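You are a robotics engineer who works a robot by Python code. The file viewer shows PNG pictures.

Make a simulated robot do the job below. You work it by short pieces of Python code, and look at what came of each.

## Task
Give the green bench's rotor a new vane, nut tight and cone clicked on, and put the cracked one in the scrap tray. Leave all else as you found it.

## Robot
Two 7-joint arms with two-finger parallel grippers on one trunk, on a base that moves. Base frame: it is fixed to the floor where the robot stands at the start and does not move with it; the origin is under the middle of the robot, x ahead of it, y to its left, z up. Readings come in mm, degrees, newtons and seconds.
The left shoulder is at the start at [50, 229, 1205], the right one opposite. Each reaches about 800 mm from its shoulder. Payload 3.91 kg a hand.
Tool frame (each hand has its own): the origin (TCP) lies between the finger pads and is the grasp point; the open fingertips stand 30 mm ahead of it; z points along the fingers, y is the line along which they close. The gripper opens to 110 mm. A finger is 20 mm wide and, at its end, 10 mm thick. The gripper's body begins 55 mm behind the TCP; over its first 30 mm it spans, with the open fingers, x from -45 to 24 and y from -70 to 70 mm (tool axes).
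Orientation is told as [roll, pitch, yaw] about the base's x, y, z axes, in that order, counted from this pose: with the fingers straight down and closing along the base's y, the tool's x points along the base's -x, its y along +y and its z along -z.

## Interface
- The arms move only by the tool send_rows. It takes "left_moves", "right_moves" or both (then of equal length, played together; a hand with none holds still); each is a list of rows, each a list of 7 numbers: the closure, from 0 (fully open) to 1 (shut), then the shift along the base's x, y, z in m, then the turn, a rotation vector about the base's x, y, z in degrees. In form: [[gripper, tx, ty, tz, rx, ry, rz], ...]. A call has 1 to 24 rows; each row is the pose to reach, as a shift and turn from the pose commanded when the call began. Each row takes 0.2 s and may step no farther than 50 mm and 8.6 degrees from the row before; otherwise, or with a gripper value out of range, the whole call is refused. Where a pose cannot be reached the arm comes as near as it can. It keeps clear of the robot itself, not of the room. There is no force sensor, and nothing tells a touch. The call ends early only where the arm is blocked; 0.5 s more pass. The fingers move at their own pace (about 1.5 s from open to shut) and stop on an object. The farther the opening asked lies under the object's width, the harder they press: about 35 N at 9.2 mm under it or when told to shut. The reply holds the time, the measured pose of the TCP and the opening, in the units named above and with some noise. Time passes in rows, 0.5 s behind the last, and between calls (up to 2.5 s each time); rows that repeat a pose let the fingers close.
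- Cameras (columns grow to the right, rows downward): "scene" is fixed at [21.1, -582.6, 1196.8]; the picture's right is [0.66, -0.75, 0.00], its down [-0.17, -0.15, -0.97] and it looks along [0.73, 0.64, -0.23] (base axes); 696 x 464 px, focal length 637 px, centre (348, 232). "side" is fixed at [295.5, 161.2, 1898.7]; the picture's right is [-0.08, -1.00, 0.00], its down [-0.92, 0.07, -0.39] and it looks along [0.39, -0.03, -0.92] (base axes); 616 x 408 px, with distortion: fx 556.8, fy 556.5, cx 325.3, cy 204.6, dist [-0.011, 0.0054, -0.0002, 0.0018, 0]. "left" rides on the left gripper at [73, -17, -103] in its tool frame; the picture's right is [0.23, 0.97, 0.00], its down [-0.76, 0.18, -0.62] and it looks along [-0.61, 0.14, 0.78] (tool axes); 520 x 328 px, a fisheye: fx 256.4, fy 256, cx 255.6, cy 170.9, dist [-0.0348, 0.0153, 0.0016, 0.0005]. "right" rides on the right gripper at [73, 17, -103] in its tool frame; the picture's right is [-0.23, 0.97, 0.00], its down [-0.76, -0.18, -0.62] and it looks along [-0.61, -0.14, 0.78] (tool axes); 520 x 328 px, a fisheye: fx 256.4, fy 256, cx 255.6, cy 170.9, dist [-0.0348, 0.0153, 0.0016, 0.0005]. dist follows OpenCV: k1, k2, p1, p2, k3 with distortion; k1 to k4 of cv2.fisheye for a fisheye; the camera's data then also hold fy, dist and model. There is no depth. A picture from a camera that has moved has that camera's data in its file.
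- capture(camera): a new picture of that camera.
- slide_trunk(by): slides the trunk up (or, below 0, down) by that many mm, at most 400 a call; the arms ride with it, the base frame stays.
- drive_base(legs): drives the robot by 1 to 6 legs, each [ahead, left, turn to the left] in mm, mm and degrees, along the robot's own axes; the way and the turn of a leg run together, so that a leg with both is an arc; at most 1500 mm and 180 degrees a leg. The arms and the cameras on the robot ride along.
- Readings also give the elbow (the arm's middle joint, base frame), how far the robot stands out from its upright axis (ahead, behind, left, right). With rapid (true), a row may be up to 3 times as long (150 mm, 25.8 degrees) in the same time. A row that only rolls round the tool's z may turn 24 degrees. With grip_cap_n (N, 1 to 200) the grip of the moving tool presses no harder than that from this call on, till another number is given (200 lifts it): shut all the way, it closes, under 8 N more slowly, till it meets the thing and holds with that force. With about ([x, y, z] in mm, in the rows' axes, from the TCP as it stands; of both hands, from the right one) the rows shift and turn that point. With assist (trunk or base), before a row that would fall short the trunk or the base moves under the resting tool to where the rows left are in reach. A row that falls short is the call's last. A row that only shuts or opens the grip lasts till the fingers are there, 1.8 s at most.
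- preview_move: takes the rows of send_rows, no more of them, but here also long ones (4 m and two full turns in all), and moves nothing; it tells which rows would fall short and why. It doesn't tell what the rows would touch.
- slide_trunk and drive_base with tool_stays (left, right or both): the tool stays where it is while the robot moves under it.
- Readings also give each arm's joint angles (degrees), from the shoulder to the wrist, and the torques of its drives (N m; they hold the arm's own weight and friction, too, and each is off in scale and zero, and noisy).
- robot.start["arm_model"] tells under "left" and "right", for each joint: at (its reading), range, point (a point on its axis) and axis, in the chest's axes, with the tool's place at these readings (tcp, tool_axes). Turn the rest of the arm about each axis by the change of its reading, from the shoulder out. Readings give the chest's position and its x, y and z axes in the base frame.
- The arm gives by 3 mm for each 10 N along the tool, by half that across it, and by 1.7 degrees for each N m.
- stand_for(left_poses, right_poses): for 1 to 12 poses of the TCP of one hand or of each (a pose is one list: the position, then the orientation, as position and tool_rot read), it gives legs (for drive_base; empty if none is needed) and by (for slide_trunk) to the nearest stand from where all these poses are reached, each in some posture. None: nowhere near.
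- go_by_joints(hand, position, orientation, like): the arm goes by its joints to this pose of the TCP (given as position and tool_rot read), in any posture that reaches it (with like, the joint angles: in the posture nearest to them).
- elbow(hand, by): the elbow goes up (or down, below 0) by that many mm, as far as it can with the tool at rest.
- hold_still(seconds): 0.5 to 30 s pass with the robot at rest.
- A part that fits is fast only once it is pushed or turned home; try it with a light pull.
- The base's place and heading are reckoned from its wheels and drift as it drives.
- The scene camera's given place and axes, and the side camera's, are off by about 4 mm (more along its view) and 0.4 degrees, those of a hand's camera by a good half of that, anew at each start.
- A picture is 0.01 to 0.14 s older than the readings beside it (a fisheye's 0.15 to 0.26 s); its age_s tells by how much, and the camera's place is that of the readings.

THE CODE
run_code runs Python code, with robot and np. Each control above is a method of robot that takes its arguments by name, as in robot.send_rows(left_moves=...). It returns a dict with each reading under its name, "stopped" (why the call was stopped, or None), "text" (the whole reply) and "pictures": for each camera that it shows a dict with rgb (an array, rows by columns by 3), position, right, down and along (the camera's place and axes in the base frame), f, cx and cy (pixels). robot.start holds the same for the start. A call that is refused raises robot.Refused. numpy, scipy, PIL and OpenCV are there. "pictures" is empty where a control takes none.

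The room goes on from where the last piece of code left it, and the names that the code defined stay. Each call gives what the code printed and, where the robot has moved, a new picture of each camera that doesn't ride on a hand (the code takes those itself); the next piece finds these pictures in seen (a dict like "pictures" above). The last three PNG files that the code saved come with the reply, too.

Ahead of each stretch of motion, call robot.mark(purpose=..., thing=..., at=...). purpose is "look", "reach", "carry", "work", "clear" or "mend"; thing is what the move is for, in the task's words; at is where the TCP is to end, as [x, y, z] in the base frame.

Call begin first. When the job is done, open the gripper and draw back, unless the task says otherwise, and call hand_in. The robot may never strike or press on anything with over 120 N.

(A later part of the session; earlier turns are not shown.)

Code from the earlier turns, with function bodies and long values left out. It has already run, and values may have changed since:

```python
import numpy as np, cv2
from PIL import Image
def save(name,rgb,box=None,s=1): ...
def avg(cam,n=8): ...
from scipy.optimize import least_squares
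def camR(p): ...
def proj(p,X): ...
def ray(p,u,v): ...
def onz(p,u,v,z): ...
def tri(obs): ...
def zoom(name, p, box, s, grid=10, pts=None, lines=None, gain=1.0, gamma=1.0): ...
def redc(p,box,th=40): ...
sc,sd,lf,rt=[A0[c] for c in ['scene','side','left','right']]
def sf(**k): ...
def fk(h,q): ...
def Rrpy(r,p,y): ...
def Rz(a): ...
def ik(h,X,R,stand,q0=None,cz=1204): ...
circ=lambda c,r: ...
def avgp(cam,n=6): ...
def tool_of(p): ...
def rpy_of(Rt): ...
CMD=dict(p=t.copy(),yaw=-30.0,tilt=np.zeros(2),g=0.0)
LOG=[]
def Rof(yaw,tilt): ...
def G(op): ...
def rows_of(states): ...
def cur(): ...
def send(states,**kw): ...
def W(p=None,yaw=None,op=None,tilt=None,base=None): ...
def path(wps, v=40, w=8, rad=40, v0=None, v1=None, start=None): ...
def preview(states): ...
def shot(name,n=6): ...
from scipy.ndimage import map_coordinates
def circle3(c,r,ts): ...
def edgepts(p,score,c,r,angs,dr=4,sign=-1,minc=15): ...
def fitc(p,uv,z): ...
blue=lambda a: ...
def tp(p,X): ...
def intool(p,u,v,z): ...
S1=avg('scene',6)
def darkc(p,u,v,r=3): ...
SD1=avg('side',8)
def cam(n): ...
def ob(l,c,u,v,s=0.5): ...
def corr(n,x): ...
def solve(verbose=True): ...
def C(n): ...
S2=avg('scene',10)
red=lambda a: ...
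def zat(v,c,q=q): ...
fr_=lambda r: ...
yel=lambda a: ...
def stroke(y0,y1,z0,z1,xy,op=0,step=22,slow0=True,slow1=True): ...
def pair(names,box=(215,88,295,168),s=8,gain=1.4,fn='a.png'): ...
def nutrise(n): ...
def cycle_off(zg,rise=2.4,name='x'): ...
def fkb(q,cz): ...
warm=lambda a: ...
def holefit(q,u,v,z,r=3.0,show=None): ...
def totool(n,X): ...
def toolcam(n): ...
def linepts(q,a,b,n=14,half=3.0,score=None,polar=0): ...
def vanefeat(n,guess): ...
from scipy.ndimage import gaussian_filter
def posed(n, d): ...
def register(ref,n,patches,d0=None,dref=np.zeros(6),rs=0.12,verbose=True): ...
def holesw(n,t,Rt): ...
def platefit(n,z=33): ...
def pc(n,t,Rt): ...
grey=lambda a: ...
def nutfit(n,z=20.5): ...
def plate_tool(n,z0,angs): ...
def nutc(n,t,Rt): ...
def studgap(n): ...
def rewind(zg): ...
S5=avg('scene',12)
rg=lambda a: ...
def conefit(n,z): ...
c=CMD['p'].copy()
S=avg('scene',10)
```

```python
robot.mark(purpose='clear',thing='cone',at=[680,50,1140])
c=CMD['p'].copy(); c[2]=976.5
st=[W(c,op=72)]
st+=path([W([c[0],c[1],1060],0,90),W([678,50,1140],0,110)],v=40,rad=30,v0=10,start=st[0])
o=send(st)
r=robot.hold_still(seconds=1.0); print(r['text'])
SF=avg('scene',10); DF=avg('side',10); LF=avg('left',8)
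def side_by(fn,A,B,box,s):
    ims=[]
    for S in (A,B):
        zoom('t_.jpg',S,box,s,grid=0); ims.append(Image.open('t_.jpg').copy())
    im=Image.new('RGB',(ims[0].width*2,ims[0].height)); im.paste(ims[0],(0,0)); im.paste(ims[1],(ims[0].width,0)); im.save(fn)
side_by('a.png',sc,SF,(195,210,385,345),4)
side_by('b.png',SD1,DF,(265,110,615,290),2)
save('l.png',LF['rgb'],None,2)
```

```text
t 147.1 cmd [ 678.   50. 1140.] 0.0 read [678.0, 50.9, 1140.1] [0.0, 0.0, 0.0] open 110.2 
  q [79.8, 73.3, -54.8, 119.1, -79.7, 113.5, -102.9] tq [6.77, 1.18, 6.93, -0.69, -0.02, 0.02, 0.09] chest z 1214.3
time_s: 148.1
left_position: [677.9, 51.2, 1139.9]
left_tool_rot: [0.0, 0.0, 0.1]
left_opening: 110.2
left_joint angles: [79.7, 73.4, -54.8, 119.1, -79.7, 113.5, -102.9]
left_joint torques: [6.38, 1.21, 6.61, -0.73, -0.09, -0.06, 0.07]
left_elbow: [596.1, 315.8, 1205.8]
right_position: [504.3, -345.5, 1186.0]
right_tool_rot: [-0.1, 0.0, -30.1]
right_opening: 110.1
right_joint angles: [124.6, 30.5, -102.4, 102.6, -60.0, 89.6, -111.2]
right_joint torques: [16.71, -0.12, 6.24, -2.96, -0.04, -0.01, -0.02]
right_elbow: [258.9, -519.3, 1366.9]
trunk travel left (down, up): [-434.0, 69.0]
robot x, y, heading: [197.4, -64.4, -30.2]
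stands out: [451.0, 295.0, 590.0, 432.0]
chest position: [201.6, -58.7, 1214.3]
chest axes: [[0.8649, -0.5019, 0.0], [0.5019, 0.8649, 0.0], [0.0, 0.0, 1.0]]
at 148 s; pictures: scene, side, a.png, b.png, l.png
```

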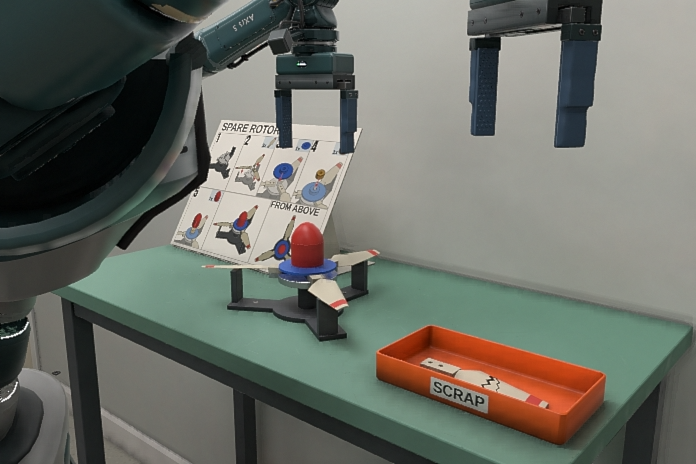

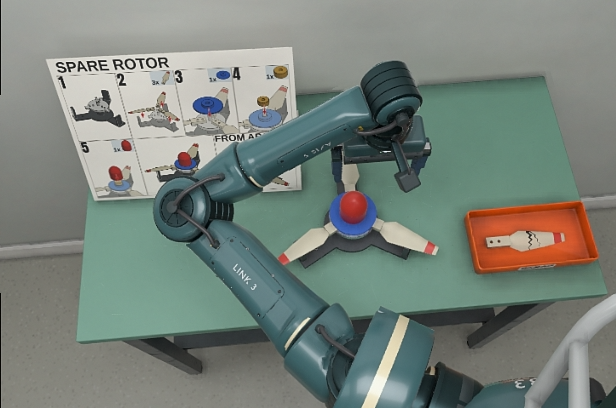

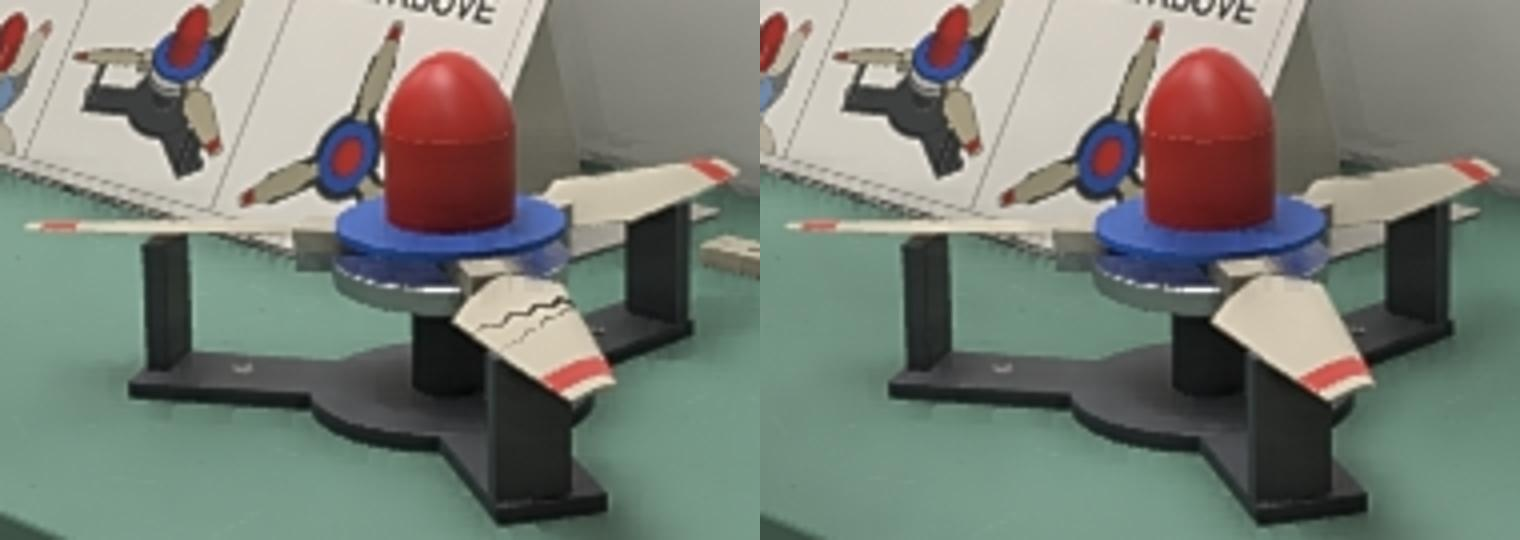

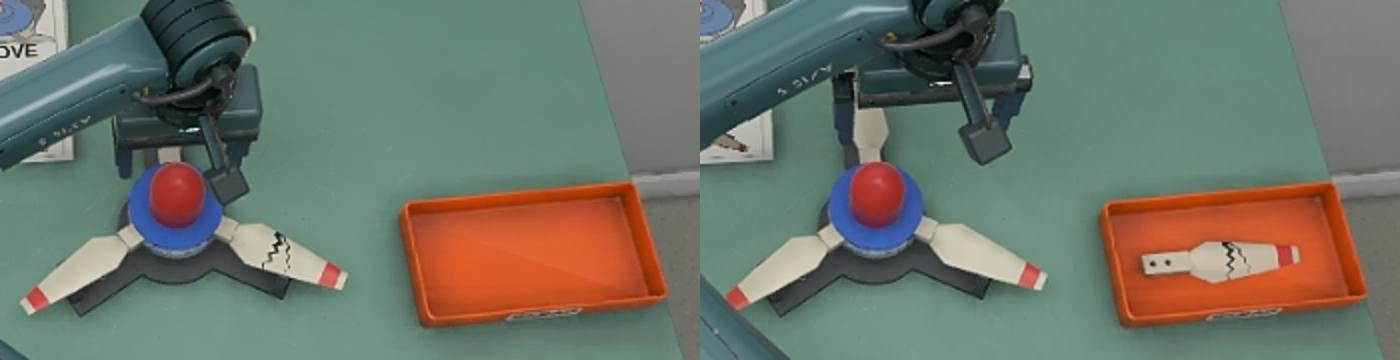

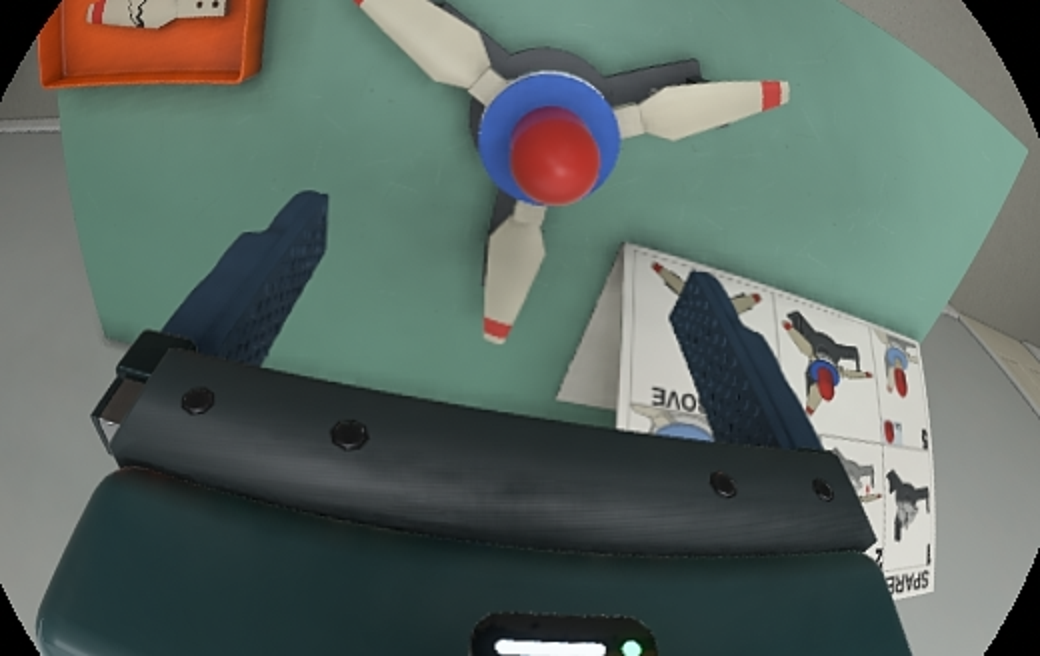

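```python
side_by('a.png',sc,SF,(280,215,335,280),13)
def cone_rows(S):
    a=S['rgb'].astype(float); r=(a[...,0]-a[...,1])[:,303:311].mean(1); 
    top=r[217:229]; f=np.clip((top-top[0])/(top[-1]-top[0]),0,1); b=(a[...,0]-a[...,2])[:,303:311].mean(1)[263:272]; g=np.clip((b-b[-1])/(b[0]-b[-1]),0,1)
    m=np.clip((a[225:265,285:330,0]-a[225:265,285:330,1]-20)/20,0,1); vv,uu=np.mgrid[225:265,285:330]
    return 229-0.5-f.sum(),263-0.5+g.sum(),(m*uu).sum()/m.sum()
for nm,S_ in (('start',sc),('hover',S1),('pull',S),('end',SF)): print(nm,np.round(cone_rows(S_),2))
```

```text
start [222.44 267.69 306.58]
hover [222.59 267.78 306.59]
pull [223.45 267.82 302.66]
end [221.7  267.19 306.43]
at 148 s; pictures: a.png
```

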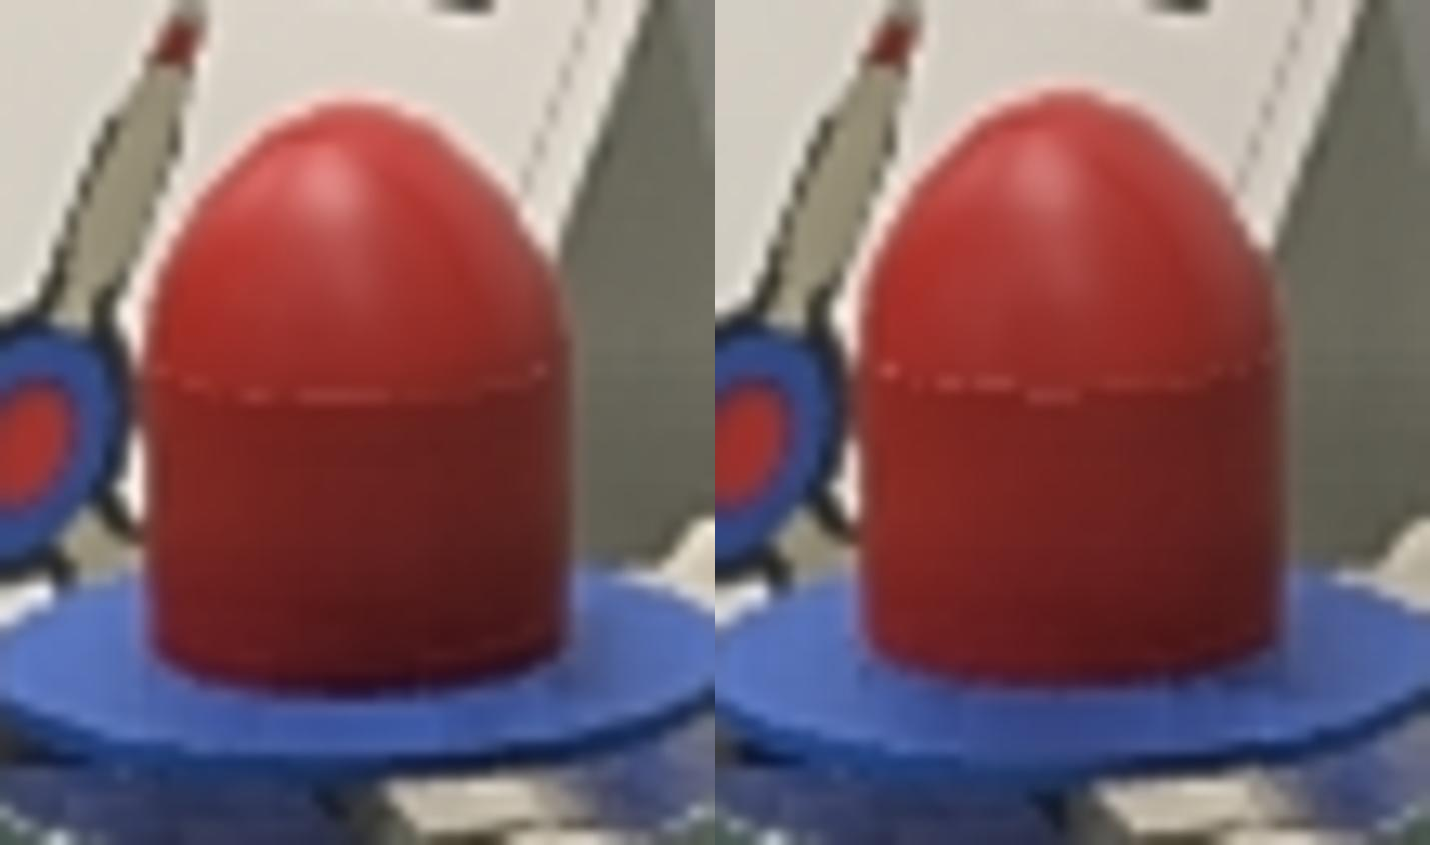

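```python
def shift(A,B,box):
    x0,y0,x1,y1=box; vv,uu=np.mgrid[y0:y1,x0:x1]
    a=gaussian_filter(A['rgb'].astype(float),(.8,.8,0)); b=gaussian_filter(B['rgb'].astype(float),(.8,.8,0))
    def smp(I,d):
        s=np.stack([map_coordinates(I[...,c],[vv+d[1],uu+d[0]],order=3).ravel() for c in range(3)]); s-=s.mean(1,keepdims=True); return (s/np.linalg.norm(s)).ravel()
    sa=smp(a,[0,0]); return least_squares(lambda d:smp(b,d)-sa,[0.05,0.05],diff_step=1e-2,x_scale=1,jac=lambda d:np.array([(smp(b,d+e)-smp(b,d-e))/.1 for e in np.eye(2)*.05]).T).x
boxes=dict(card1=(215,208,255,256),card_tip=(285,212,299,226),card_disc=(270,236,288,262),cone_top=(296,219,320,232),cone_rim=(293,262,322,270),plate_front=(285,270,305,277),hub=(280,279,304,290),stand=(226,295,275,313),post=(314,325,350,343),leftvane=(198,262,230,270),farvane=(350,246,381,259),tray=(372,345,395,380),label=(428,375,490,414))
SF2=avg('scene',10)
for k,b in boxes.items(): print(k,shift(sc,SF,b),shift(sc,SF2,b),shift(sc,S,b),shift(sc,S1,b))
```

```text
card1 [0.02 0.01] [0.02 0.01] [ 0.01 -0.02] [0.01 0.  ]
card_tip [-0.   -0.01] [ 0. -0.] [-0.01  6.78] [0.02 0.03]
card_disc [0.   0.03] [-0.    0.03] [-0.04  0.04] [-0.    0.04]
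cone_top [-0.11 -0.77] [-0.11 -0.77] [0.2  0.57] [-0.06  0.08]
cone_rim [ 0.48 -0.53] [ 0.48 -0.52] [0.39 0.31] [0.02 0.03]
plate_front [-0.21  0.38] [-0.2   0.39] [-0.1   0.17] [-0.11  0.11]
hub [-0.39 -0.  ] [-0.39 -0.  ] [-0.41  0.01] [-0.43  0.03]
stand [-0.02 -0.04] [-0.02 -0.04] [ 0.03 -0.06] [ 0.02 -0.06]
post [ 0.05 -0.04] [ 0.05 -0.04] [ 0.02 -0.04] [ 0.02 -0.05]
leftvane [-0.02 -0.09] [-0.02 -0.1 ] [ 0.01 -0.11] [-0.04 -0.05]
farvane [0.14 0.03] [0.14 0.03] [0.12 0.01] [ 0.08 -0.03]
tray [-0.08  0.09] [-0.08  0.09] [-0.09  0.11] [-0.08  0.11]
label [-0.02  0.19] [-0.02  0.19] [-0.01  0.18] [-0.    0.01]
at 148 s; pictures: none, as the robot has not moved
```

```python
def norm_to(A,B):
    a=A['rgb'].astype(float); b=B['rgb'].astype(float); box=(slice(290,340),slice(180,400))
    return b*(a[box].mean((0,1))/b[box].mean((0,1)))
def diffim(A,B,box,s=9):
    d=np.clip(128+2.5*(norm_to(A,B)-A['rgb']),0,255).astype(np.uint8); im=Image.fromarray(d).crop(box); return im.resize((im.width*s,im.height*s),Image.BICUBIC)
box=(265,215,345,295)
ims=[diffim(sc,SF,box,8),diffim(sc,S,box,8)]
im=Image.new('RGB',(ims[0].width*2,ims[0].height)); im.paste(ims[0],(0,0)); im.paste(ims[1],(ims[0].width,0)); im.save('a.png')
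side_by('b.png',S1,SF,(270,245,345,292),10)
side_by('c.png',SD1,DF,(320,183,385,245),11)
print(LOG[-1][0])
for k,b in dict(plate_l=(276,258,290,272),plate_r=(325,256,338,270),plate_f=(292,270,306,276)).items(): print(k,shift(S1,SF,b),shift(S1,S,b),shift(S1,S5,b),shift(S1,S2,b))
```

```text
[ 678.   50. 1140.    0.    0.    0.    0.]
plate_l [-0.03  0.04] [-0.06 -0.08] [-0.13 -0.16] [-0.01  0.  ]
plate_r [-0.    0.13] [0.03 0.26] [-0.01  0.1 ] [ 0.01 -0.03]
plate_f [0.09 0.46] [0.53 0.16] [0.78 0.01] [ 0.66 -0.14]
at 148 s; pictures: a.png, b.png, c.png
```

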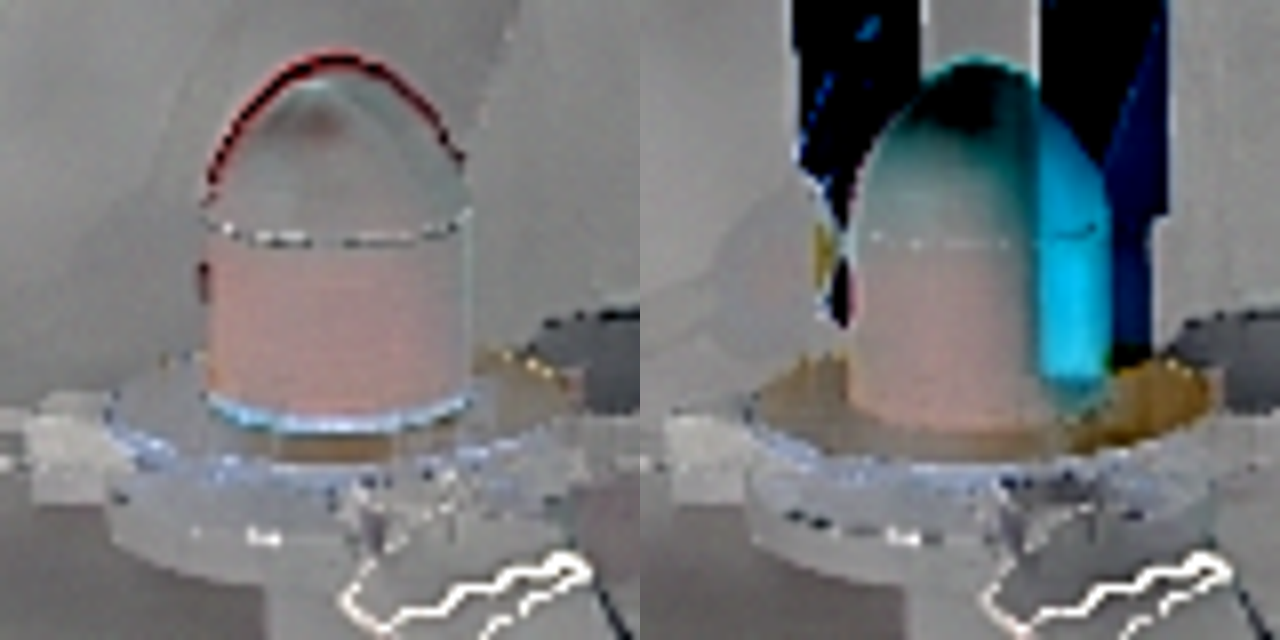

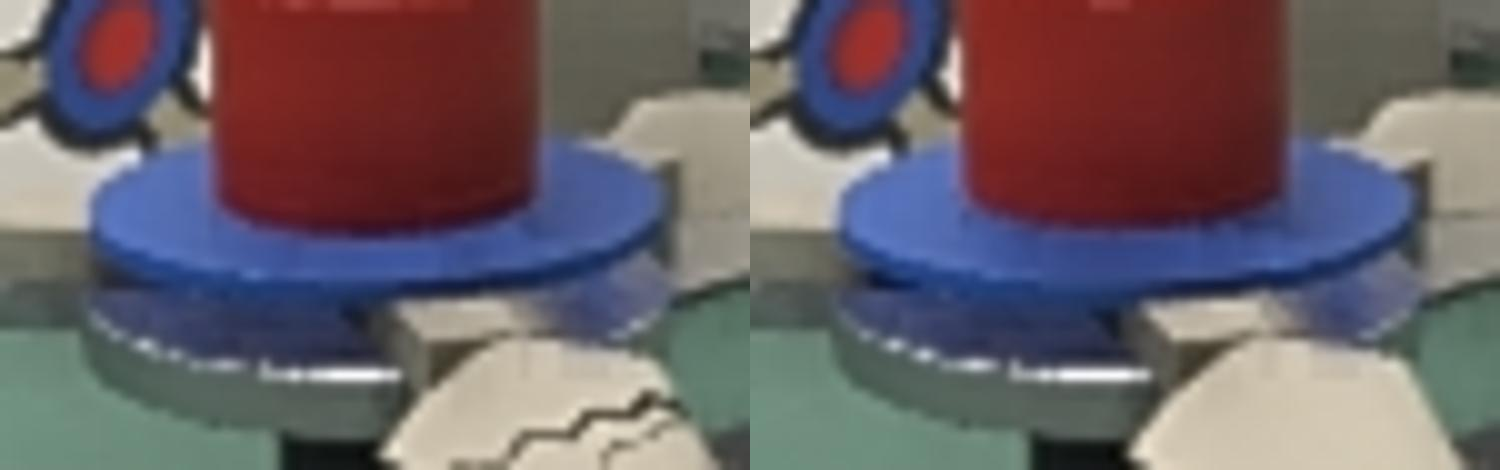

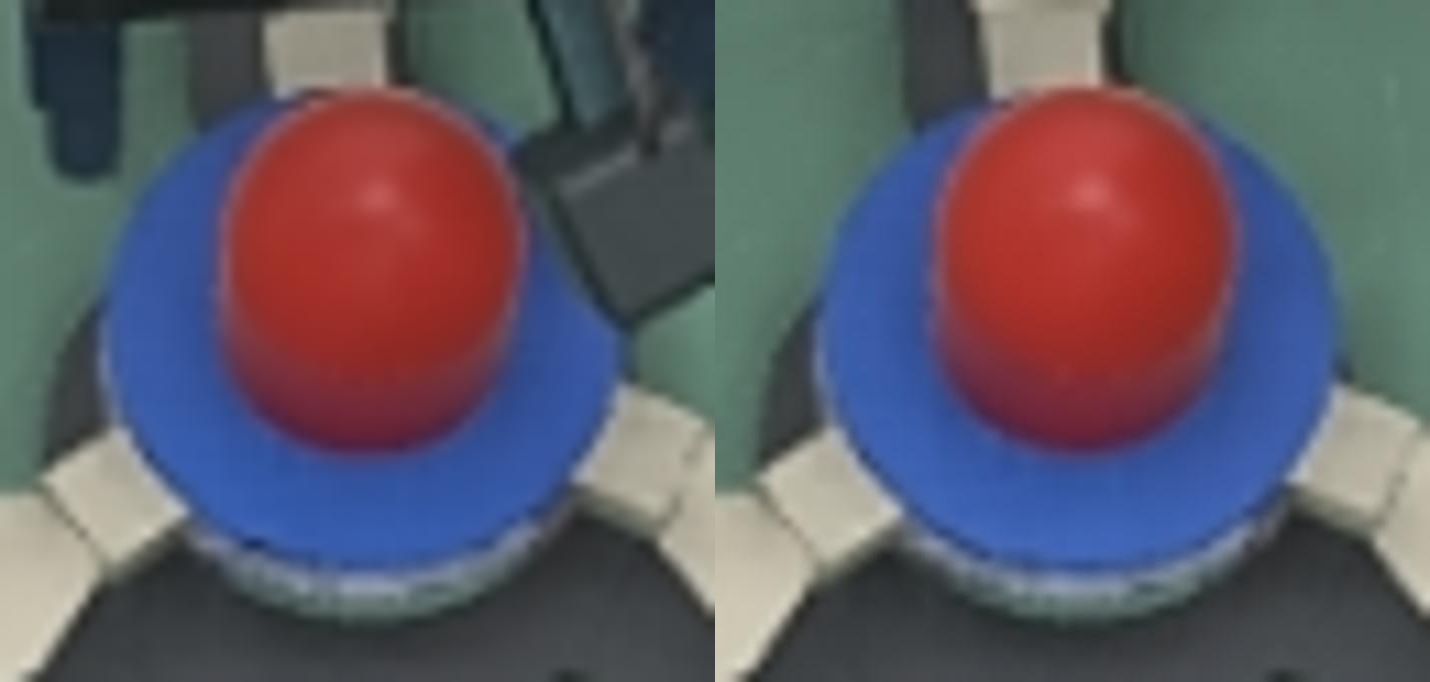

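```python
robot.mark(purpose='mend',thing='cone',at=[687,79.6,974])
tg=np.array([686.2,79.0,976.0])
st=path([W([tg[0],tg[1],1055],0,76),W(tg+[0,0,.8],0,66)],v=40,rad=30,v1=5)+[W(tg,0,66)]
send(st)
p=shot('cone_re0',8); print(plate_tool('cone_re0',43,np.r_[-85:56:4]),conefit('cone_re0',41))
send([W(op=0)])
p=shot('cone_re1',8); print(plate_tool('cone_re1',43,np.r_[-85:56:4]),conefit('cone_re1',41))
SG=avg('scene',10)
def seam(S_):
    a=S_['rgb'].astype(float); b=(a[...,0]-a[...,2])[:,297:310].mean(1)[263:272]; g=np.clip((b-b[-1])/(b[0]-b[-1]),0,1)
    t=a[217:229,303:311,2].mean(1); f=np.clip((t-t[0])/(t[-1]-t[0]),0,1)
    return round(229-0.5-f.sum(),2),round(263-0.5+g.sum(),2)
print('start',seam(sc),'pull',seam(S),'end',seam(SF),'regrip',seam(SG))
zoom('b.png',SG,(275,205,340,290),12,grid=5,gain=1.2)
```

```text
t 149.9 cmd [686.2  79.  976. ] 0.0 read [686.3, 78.8, 972.8] [-0.2, 0.0, 0.1] open 66.3 
  q [57.9, 82.4, -65.9, 121.7, -97.6, 85.3, -111.1] tq [5.04, 4.33, 6.62, 0.94, -0.13, -0.14, 0.0] chest z 1214.3
cam-TCP [686.9   78.27 973.26] [-0.2   0.07  0.07] minus cmd [ 0.7  -0.73 -2.74]
(array([ 0.46,  1.26, 42.79]), np.float64(0.12), 36) (array([-1.03,  1.9 ]), np.float64(0.04), (array([-1.08,  1.92, 25.15]), np.float64(0.04324526955414549)))
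t 151.0 cmd [686.2  79.  976. ] 0.0 read [686.2, 79.2, 972.7] [-0.1, 0.0, 0.1] open 49.0 
  q [57.8, 82.5, -65.9, 121.7, -97.6, 85.3, -111.1] tq [5.8, 3.81, 7.24, 0.62, -0.1, -0.09, 0.07] chest z 1214.3
cam-TCP [686.8   78.66 973.17] [-0.15  0.06  0.07] minus cmd [ 0.6  -0.34 -2.83]
(array([ 0.01,  0.41, 41.64]), np.float64(0.09), 36) (array([-1.68,  0.3 ]), np.float64(0.04), (array([-1.87,  0.34, 25.27]), np.float64(0.03324017489700467)))
start (np.float64(222.66), np.float64(267.59)) pull (np.float64(222.83), np.float64(267.71)) end (np.float64(221.93), np.float64(267.07)) regrip (np.float64(222.18), np.float64(267.21))
at 151 s; pictures: scene, side, b.png
```

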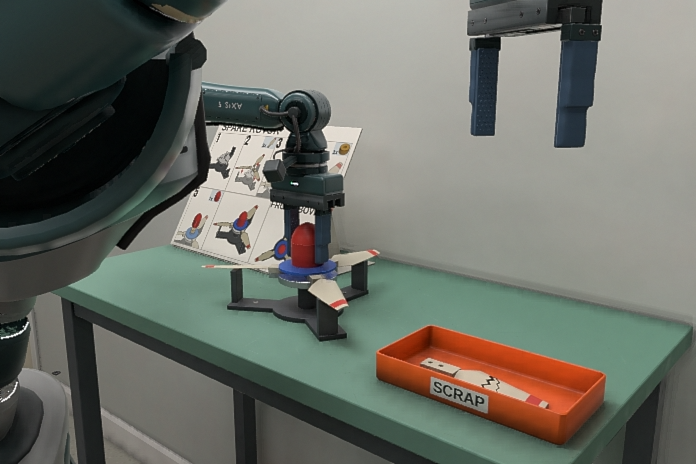

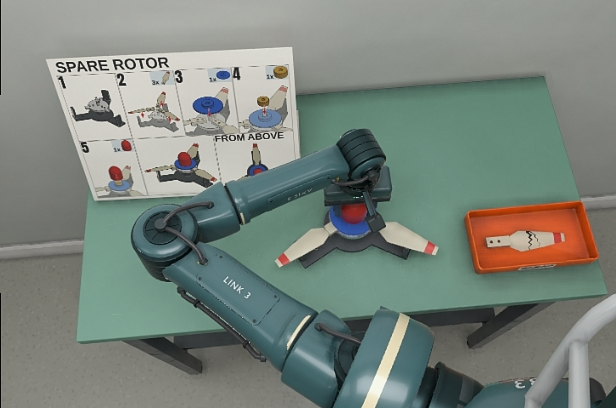

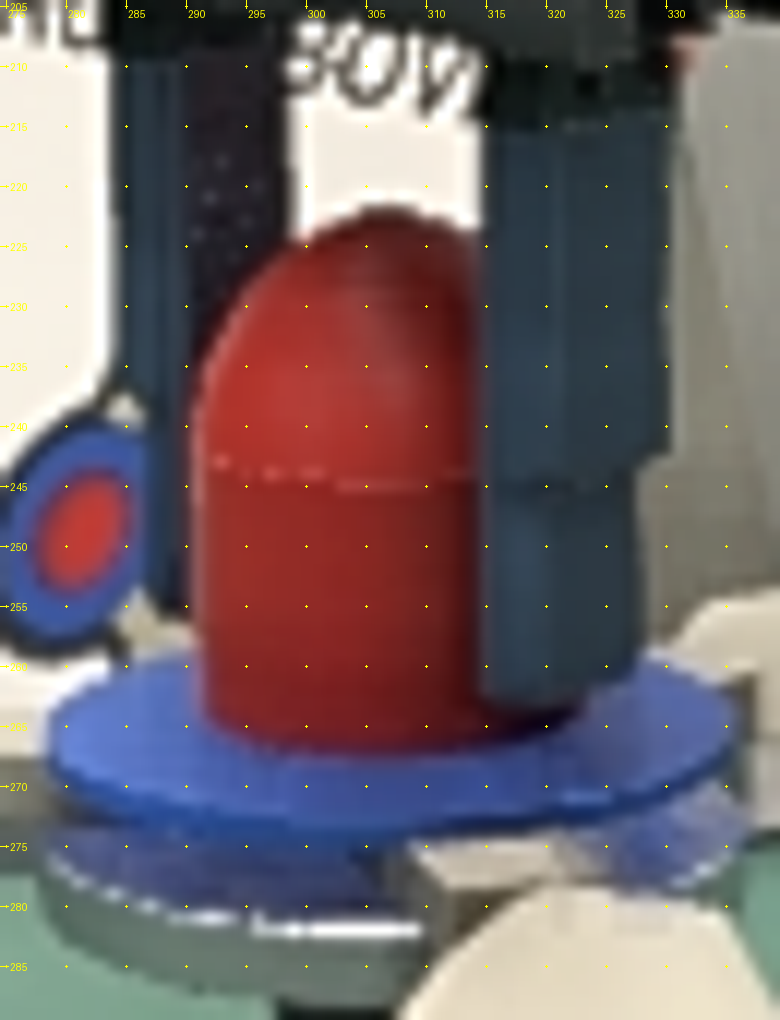

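```python
c=CMD['p']+[0,0.4,0]
send([W([c[0],c[1],z]) for z in (972,966,961,957.5,955.5,955.5)])
p=shot('cone_re2',8); print(plate_tool('cone_re2',41,np.r_[-85:56:4]),conefit('cone_re2',41))
SP=avg('scene',10); print('pressed',seam(SP))
send([W([c[0],c[1],z]) for z in (963,971,976.5,979.2,979.6)])
p=shot('cone_re3',8); print(plate_tool('cone_re3',41,np.r_[-85:56:4]),conefit('cone_re3',41))
SQ=avg('scene',10); print('pulled',seam(SQ),'start',seam(sc))
side_by('a.png',SG,SQ,(280,215,335,280),12)
```

```text
t 152.5 cmd [686.2  79.4 955.5] 0.0 read [687.7, 78.5, 968.4] [-0.2, -0.8, 0.0] open 49.2 
  q [56.9, 82.4, -66.1, 121.5, -98.8, 84.2, -111.1] tq [-3.67, 0.93, -1.47, -0.94, -0.42, -1.43, 0.05] chest z 1214.4
cam-TCP [686.51  79.12 968.4 ] [-0.2  -0.67  0.11] minus cmd [ 0.31 -0.28 12.9 ]
(array([ 0.66, -0.09, 37.36]), np.float64(0.08), 36) (array([-2.11,  0.43]), np.float64(0.13), (array([-3.1 ,  0.68, 26.01]), np.float64(0.037937725967800956)))
pressed (np.float64(222.86), np.float64(267.75))
t 153.7 cmd [686.2  79.4 979.6] 0.0 read [687.7, 78.6, 979.2] [-0.2, -0.1, 0.1] open 49.2 
  q [58.0, 82.7, -64.9, 121.9, -96.9, 86.2, -111.2] tq [5.8, 3.27, 7.09, 0.99, -0.07, 0.03, 0.14] chest z 1213.3
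cam-TCP [686.28  78.42 978.85] [-0.22  0.07  0.14] minus cmd [ 0.08 -0.98 -0.75]
(array([ 1.19, -0.65, 46.28]), np.float64(0.1), 36) (array([-2.2 ,  0.43]), np.float64(0.13), (array([-3.25,  0.69, 26.06]), np.float64(0.04440290343713085)))
pulled (np.float64(217.5), np.float64(266.19)) start (np.float64(222.66), np.float64(267.59))
at 154 s; pictures: scene, side, a.png
```

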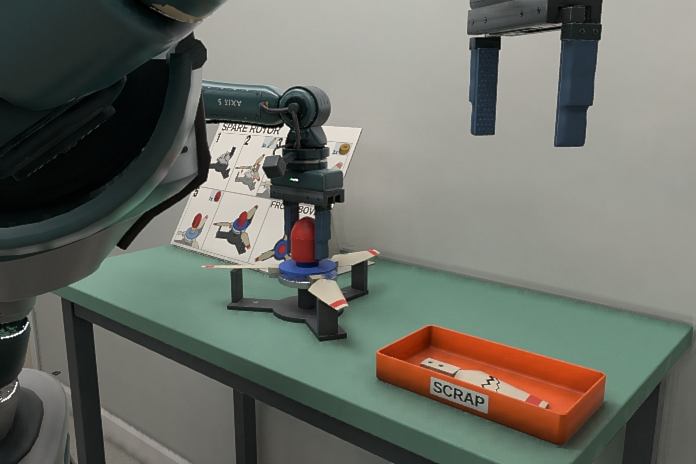

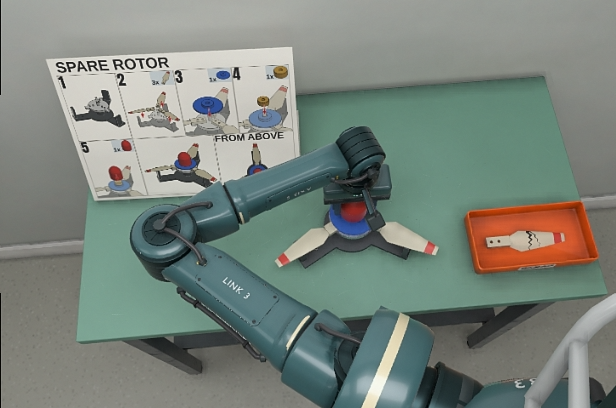

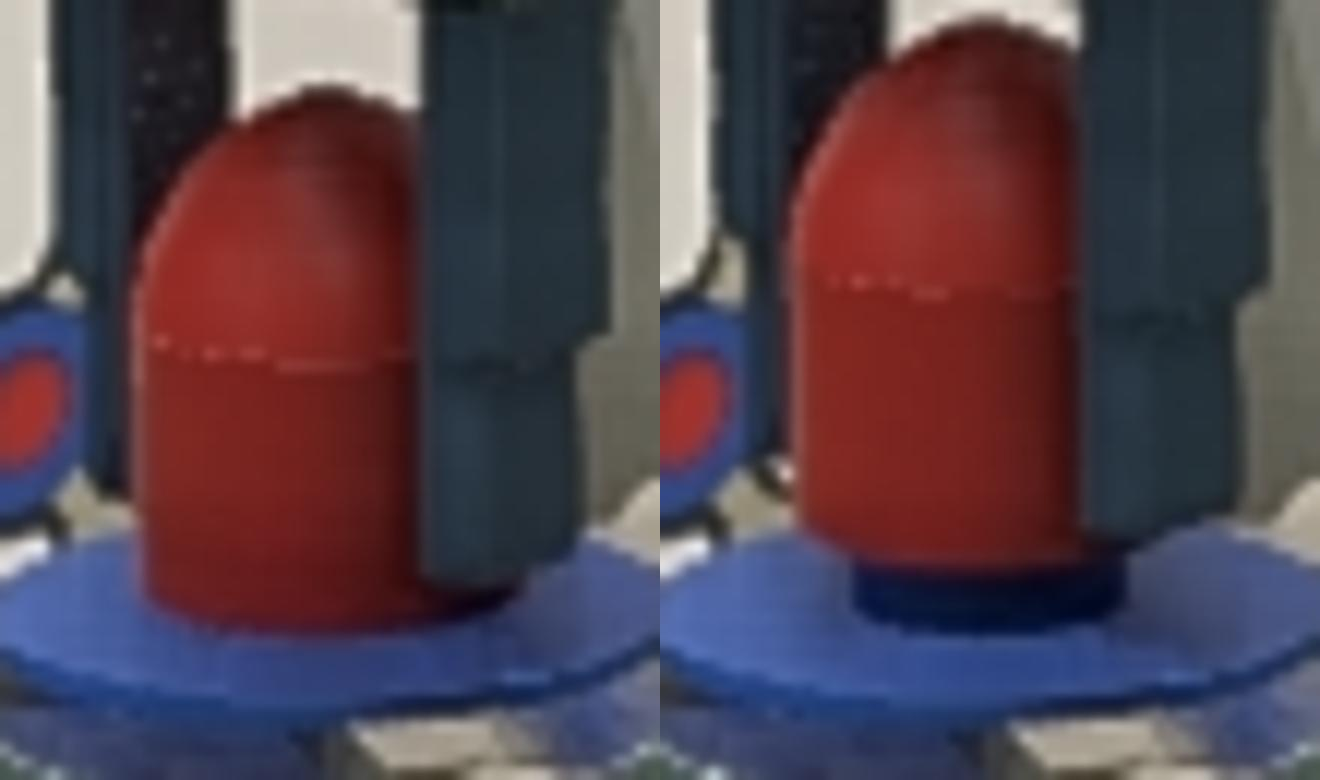

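```python
c=CMD['p']+[-0.4,-0.3,0]
send([W([c[0]+dx,c[1],z]) for dx,z in ((0,976),(0,971.5),(0,967),(0.3,962),(0.7,957.5),(1.0,954),(1.2,952),(1.2,952))])
p=shot('cone_re4',8); print(plate_tool('cone_re4',37,np.r_[-85:56:4]),conefit('cone_re4',35))
SP=avg('scene',10); print('pressed',seam(SP),'start',seam(sc))
zoom('b.png',SP,(275,205,340,290),12,grid=5,gain=1.2)
```

```text
t 155.4 cmd [687.   79.1 952. ] 0.0 read [687.4, 79.4, 965.0] [0.0, -0.6, 0.0] open 49.6 
  q [56.1, 82.2, -65.9, 121.1, -99.1, 83.8, -111.4] tq [-2.65, 1.73, -1.13, -2.21, -0.79, -1.3, 0.01] chest z 1213.8
cam-TCP [686.6   79.82 963.84] [-0.05 -0.59 -0.03] minus cmd [-0.4   0.72 11.84]
(array([ 0.84, -0.06, 35.84]), np.float64(0.1), 36) (array([-0.45,  0.19]), np.float64(0.04), (array([-0.53,  0.21, 25.18]), np.float64(0.03455656123391241)))
pressed (np.float64(222.87), np.float64(267.73)) start (np.float64(222.66), np.float64(267.59))
at 155 s; pictures: scene, side, b.png
```

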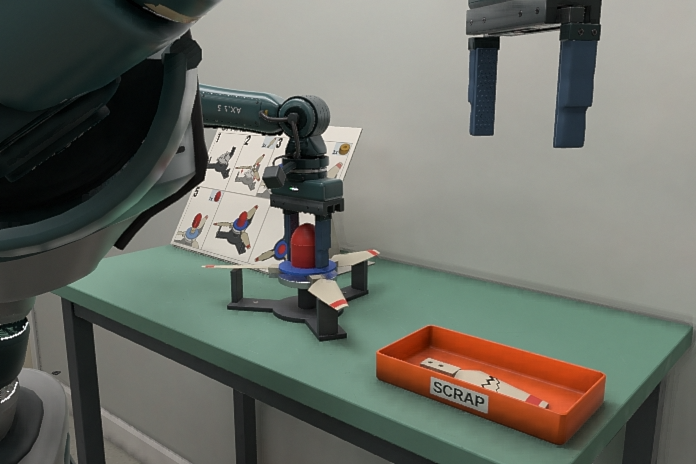

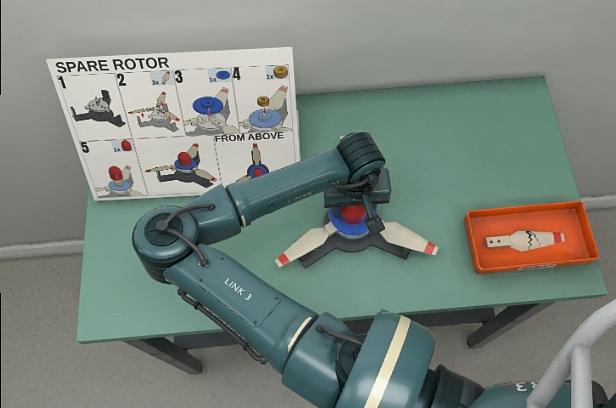

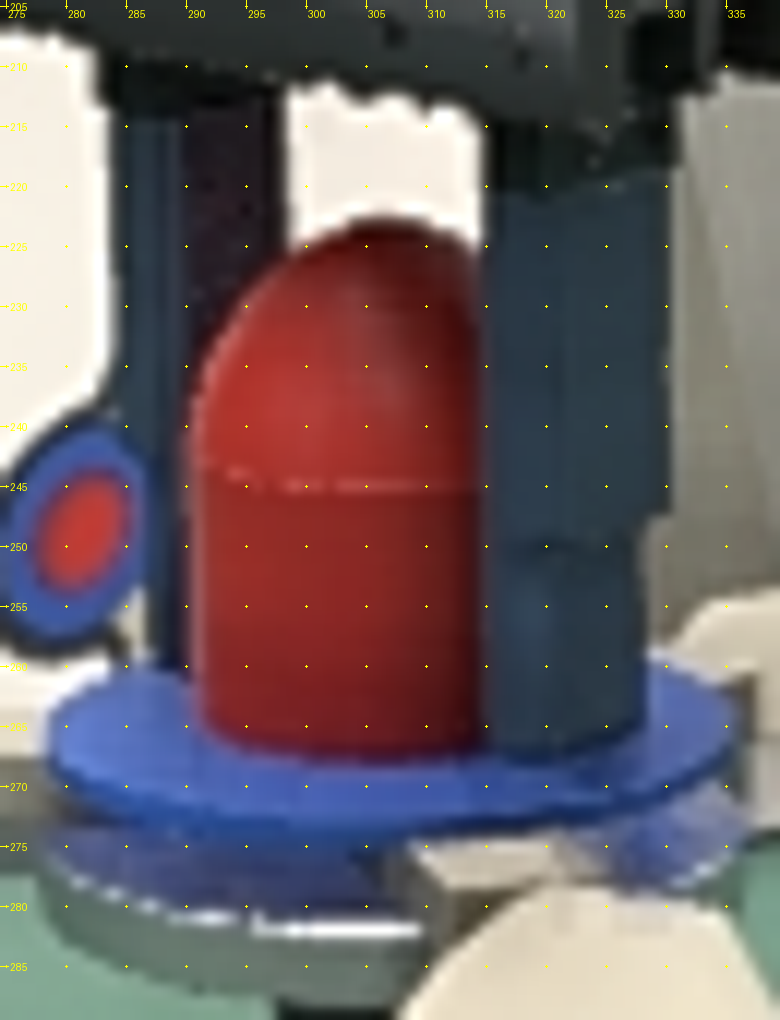

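```python
c=CMD['p'].copy()
send([W([c[0]+dx,c[1],z]) for dx,z in ((-0.4,958),(-0.8,963.5),(-1.1,967),(-1.2,968.6),(-1.2,968.8))])
p=shot('cone_re5',8); print(plate_tool('cone_re5',36,np.r_[-85:56:4]),conefit('cone_re5',33))
SQ=avg('scene',10); print('pulled',seam(SQ),'start',seam(sc))
side_by('a.png',SP,SQ,(280,215,335,280),12)
```

```text
t 156.9 cmd [685.8  79.1 968.8] 0.0 read [688.3, 79.7, 968.4] [-0.1, 0.0, 0.2] open 49.3 
  q [56.4, 82.4, -65.4, 121.4, -98.2, 84.5, -111.3] tq [5.07, 3.95, 6.78, 0.21, -0.14, -0.03, 0.11] chest z 1214.2
cam-TCP [687.93  78.38 967.02] [-0.27  0.15  0.1 ] minus cmd [ 2.13 -0.72 -1.78]
(array([ 0.57, -0.63, 36.77]), np.float64(0.11), 36) (array([-0.23,  0.24]), np.float64(0.05), (array([-0.41,  0.29, 25.25]), np.float64(0.043717796886416325)))
pulled (np.float64(220.69), np.float64(266.54)) start (np.float64(222.66), np.float64(267.59))
at 157 s; pictures: scene, side, a.png
```

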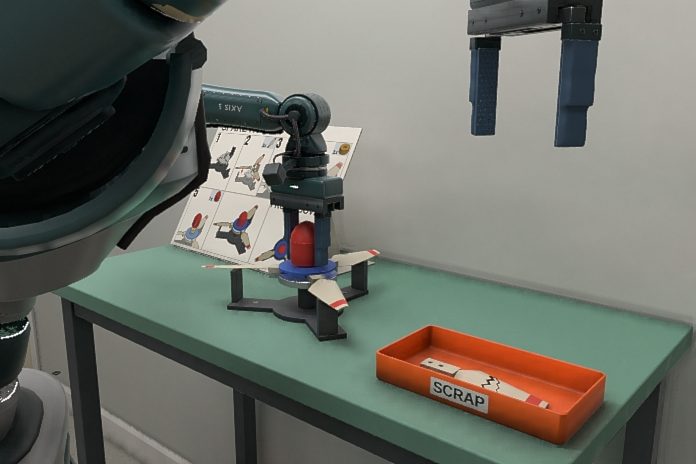

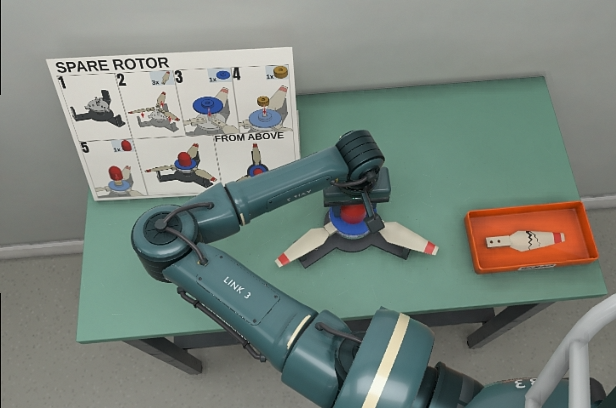

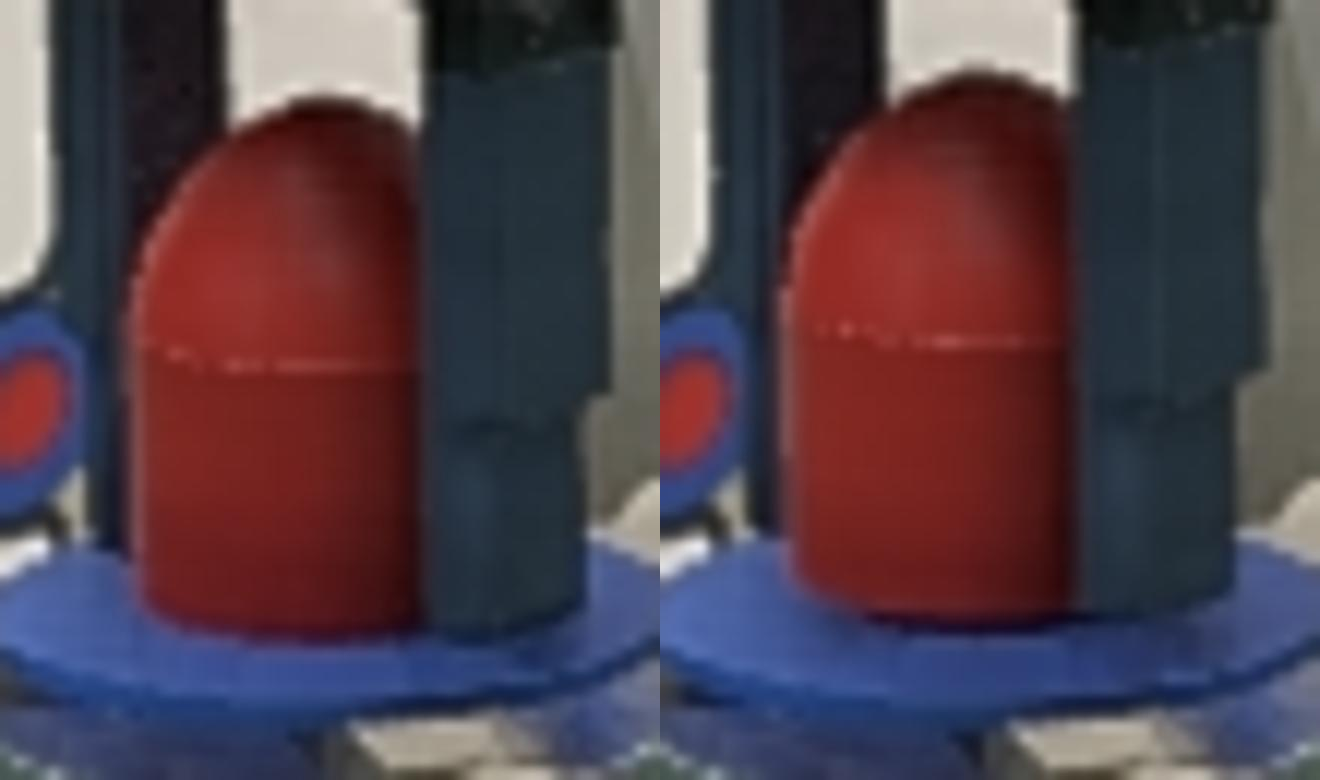

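```python
c=CMD['p'].copy()
send([W([c[0],c[1],966.3])])
o=send([W(op=64)])
assert o['left_opening']>60
SR=avg('scene',10); print('resting',seam(SR),'start',seam(sc))
tg=np.array([685.8,79.3,1038.0])
st=[W([tg[0],tg[1],z],op=op) for z,op in ((974,64),(992,64),(1014,62),(1031,50),(1038,34))]+[W(tg,op=0)]
send(st)
p=shot('tip0',8)
ST=avg('scene',10); print('resting',seam(ST))
zoom('b.png',ST,(275,180,340,280),10,grid=5,gain=1.2)
q=toolcam('tip0'); print(plate_tool('tip0',105,np.r_[-85:56:4]))
zoom('a.png',p,(190,30,320,180),7,gain=1.2)
```

```text
t 157.3 cmd [685.8  79.1 966.3] 0.0 read [688.8, 78.3, 964.6] [-0.1, -0.1, 0.2] open 49.3 
  q [56.2, 82.3, -65.5, 121.3, -98.4, 84.3, -111.3] tq [4.86, 4.02, 6.93, 0.78, -0.11, 0.05, 0.11] chest z 1214.2
t 157.9 cmd [685.8  79.1 966.3] 0.0 read [688.3, 78.8, 964.3] [-0.1, -0.1, 0.2] open 64.1 
  q [56.1, 82.5, -65.6, 121.5, -98.5, 84.2, -111.3] tq [5.83, 3.55, 7.1, 0.41, -0.05, 0.04, 0.07] chest z 1214.1
resting (np.float64(222.08), np.float64(267.18)) start (np.float64(222.66), np.float64(267.59))
t 160.0 cmd [ 685.8   79.3 1038. ] 0.0 read [687.7, 80.2, 1036.7] [0.2, 0.1, 0.0] open 0.1 
  q [62.9, 82.7, -58.7, 122.5, -90.3, 95.7, -110.9] tq [5.55, 3.57, 6.95, 0.11, -0.13, 0.0, 0.09] chest z 1214.1
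cam-TCP [ 686.13   80.41 1036.49] [0.04 0.26 0.15] minus cmd [ 0.33  1.11 -1.51]
resting (np.float64(221.68), np.float64(267.2))
(array([ -1.05,  -0.99, 105.53]), np.float64(0.09), 36)
at 160 s; pictures: scene, side, b.png, a.png
```

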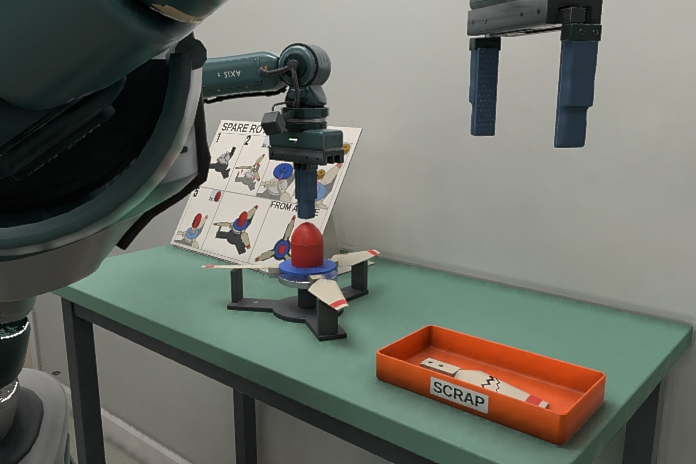

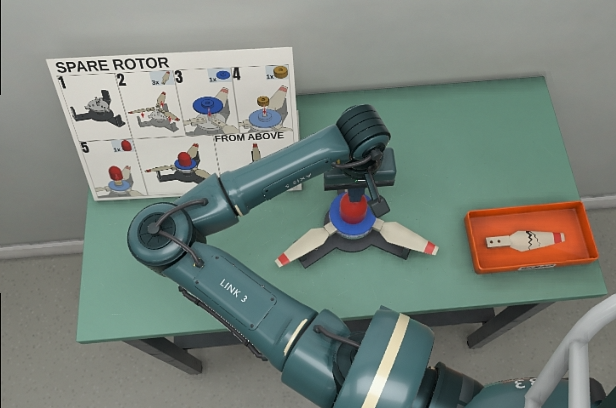

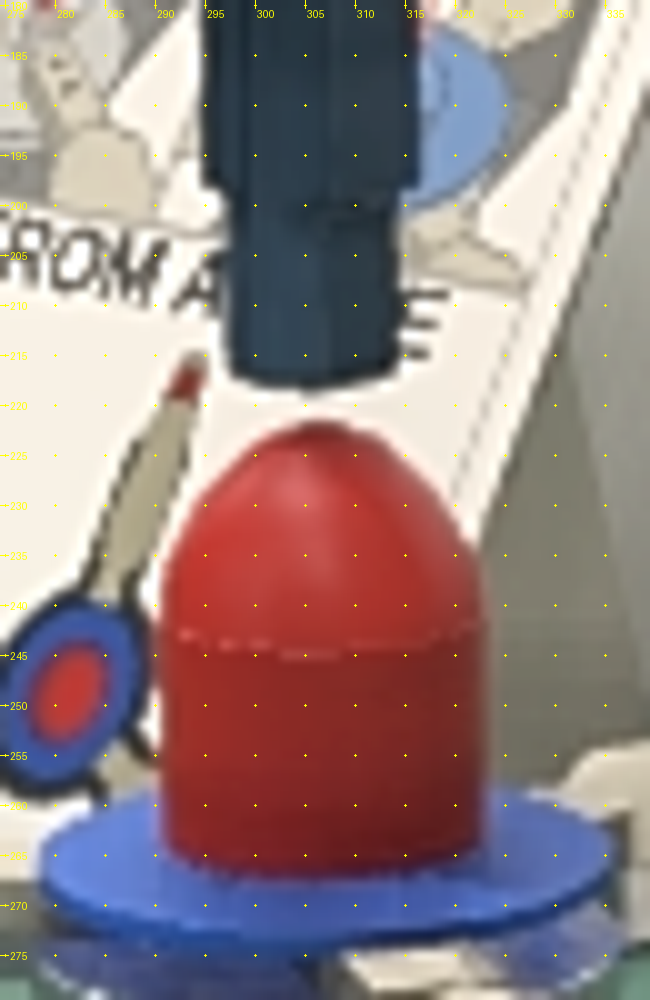

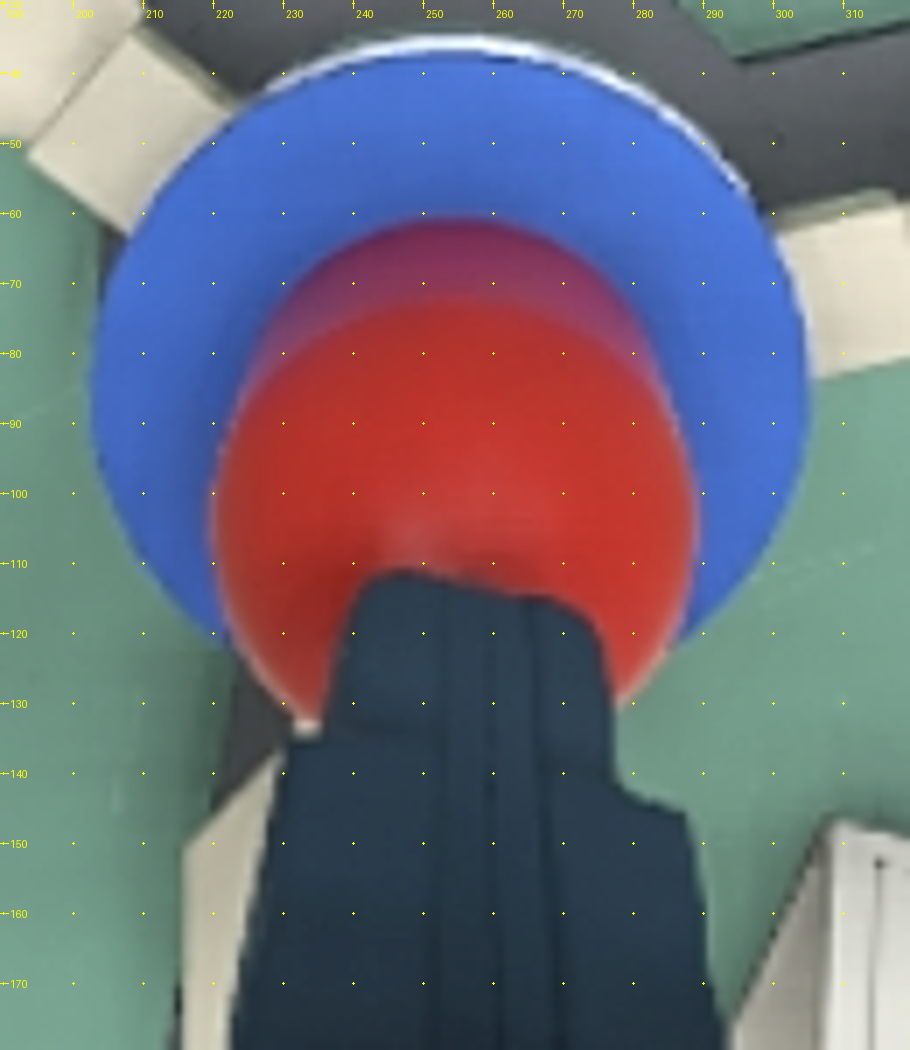

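```python
c=CMD['p']+[1.5,-0.8,0]
send([W([c[0]+dx,c[1],z]) for dx,z in ((0,1033),(0,1028),(0.2,1022),(0.4,1016),(0.6,1011),(0.8,1007),(0.9,1005),(0.9,1005))])
SP=avg('scene',10); print('pressed',seam(SP),'start',seam(sc))
zoom('b.png',SP,(275,180,340,280),10,grid=5,gain=1.2)
```

```text
t 161.7 cmd [ 688.2   78.5 1005. ] 0.0 read [688.2, 77.7, 1029.0] [-0.1, -1.0, 0.1] open 0.1 
  q [61.3, 82.6, -59.0, 122.1, -92.4, 93.5, -111.4] tq [-10.5, 0.15, -8.71, -0.65, -0.22, -0.46, 0.13] chest z 1213.7
pressed (np.float64(221.15), np.float64(267.74)) start (np.float64(222.66), np.float64(267.59))
at 162 s; pictures: scene, side, b.png
```

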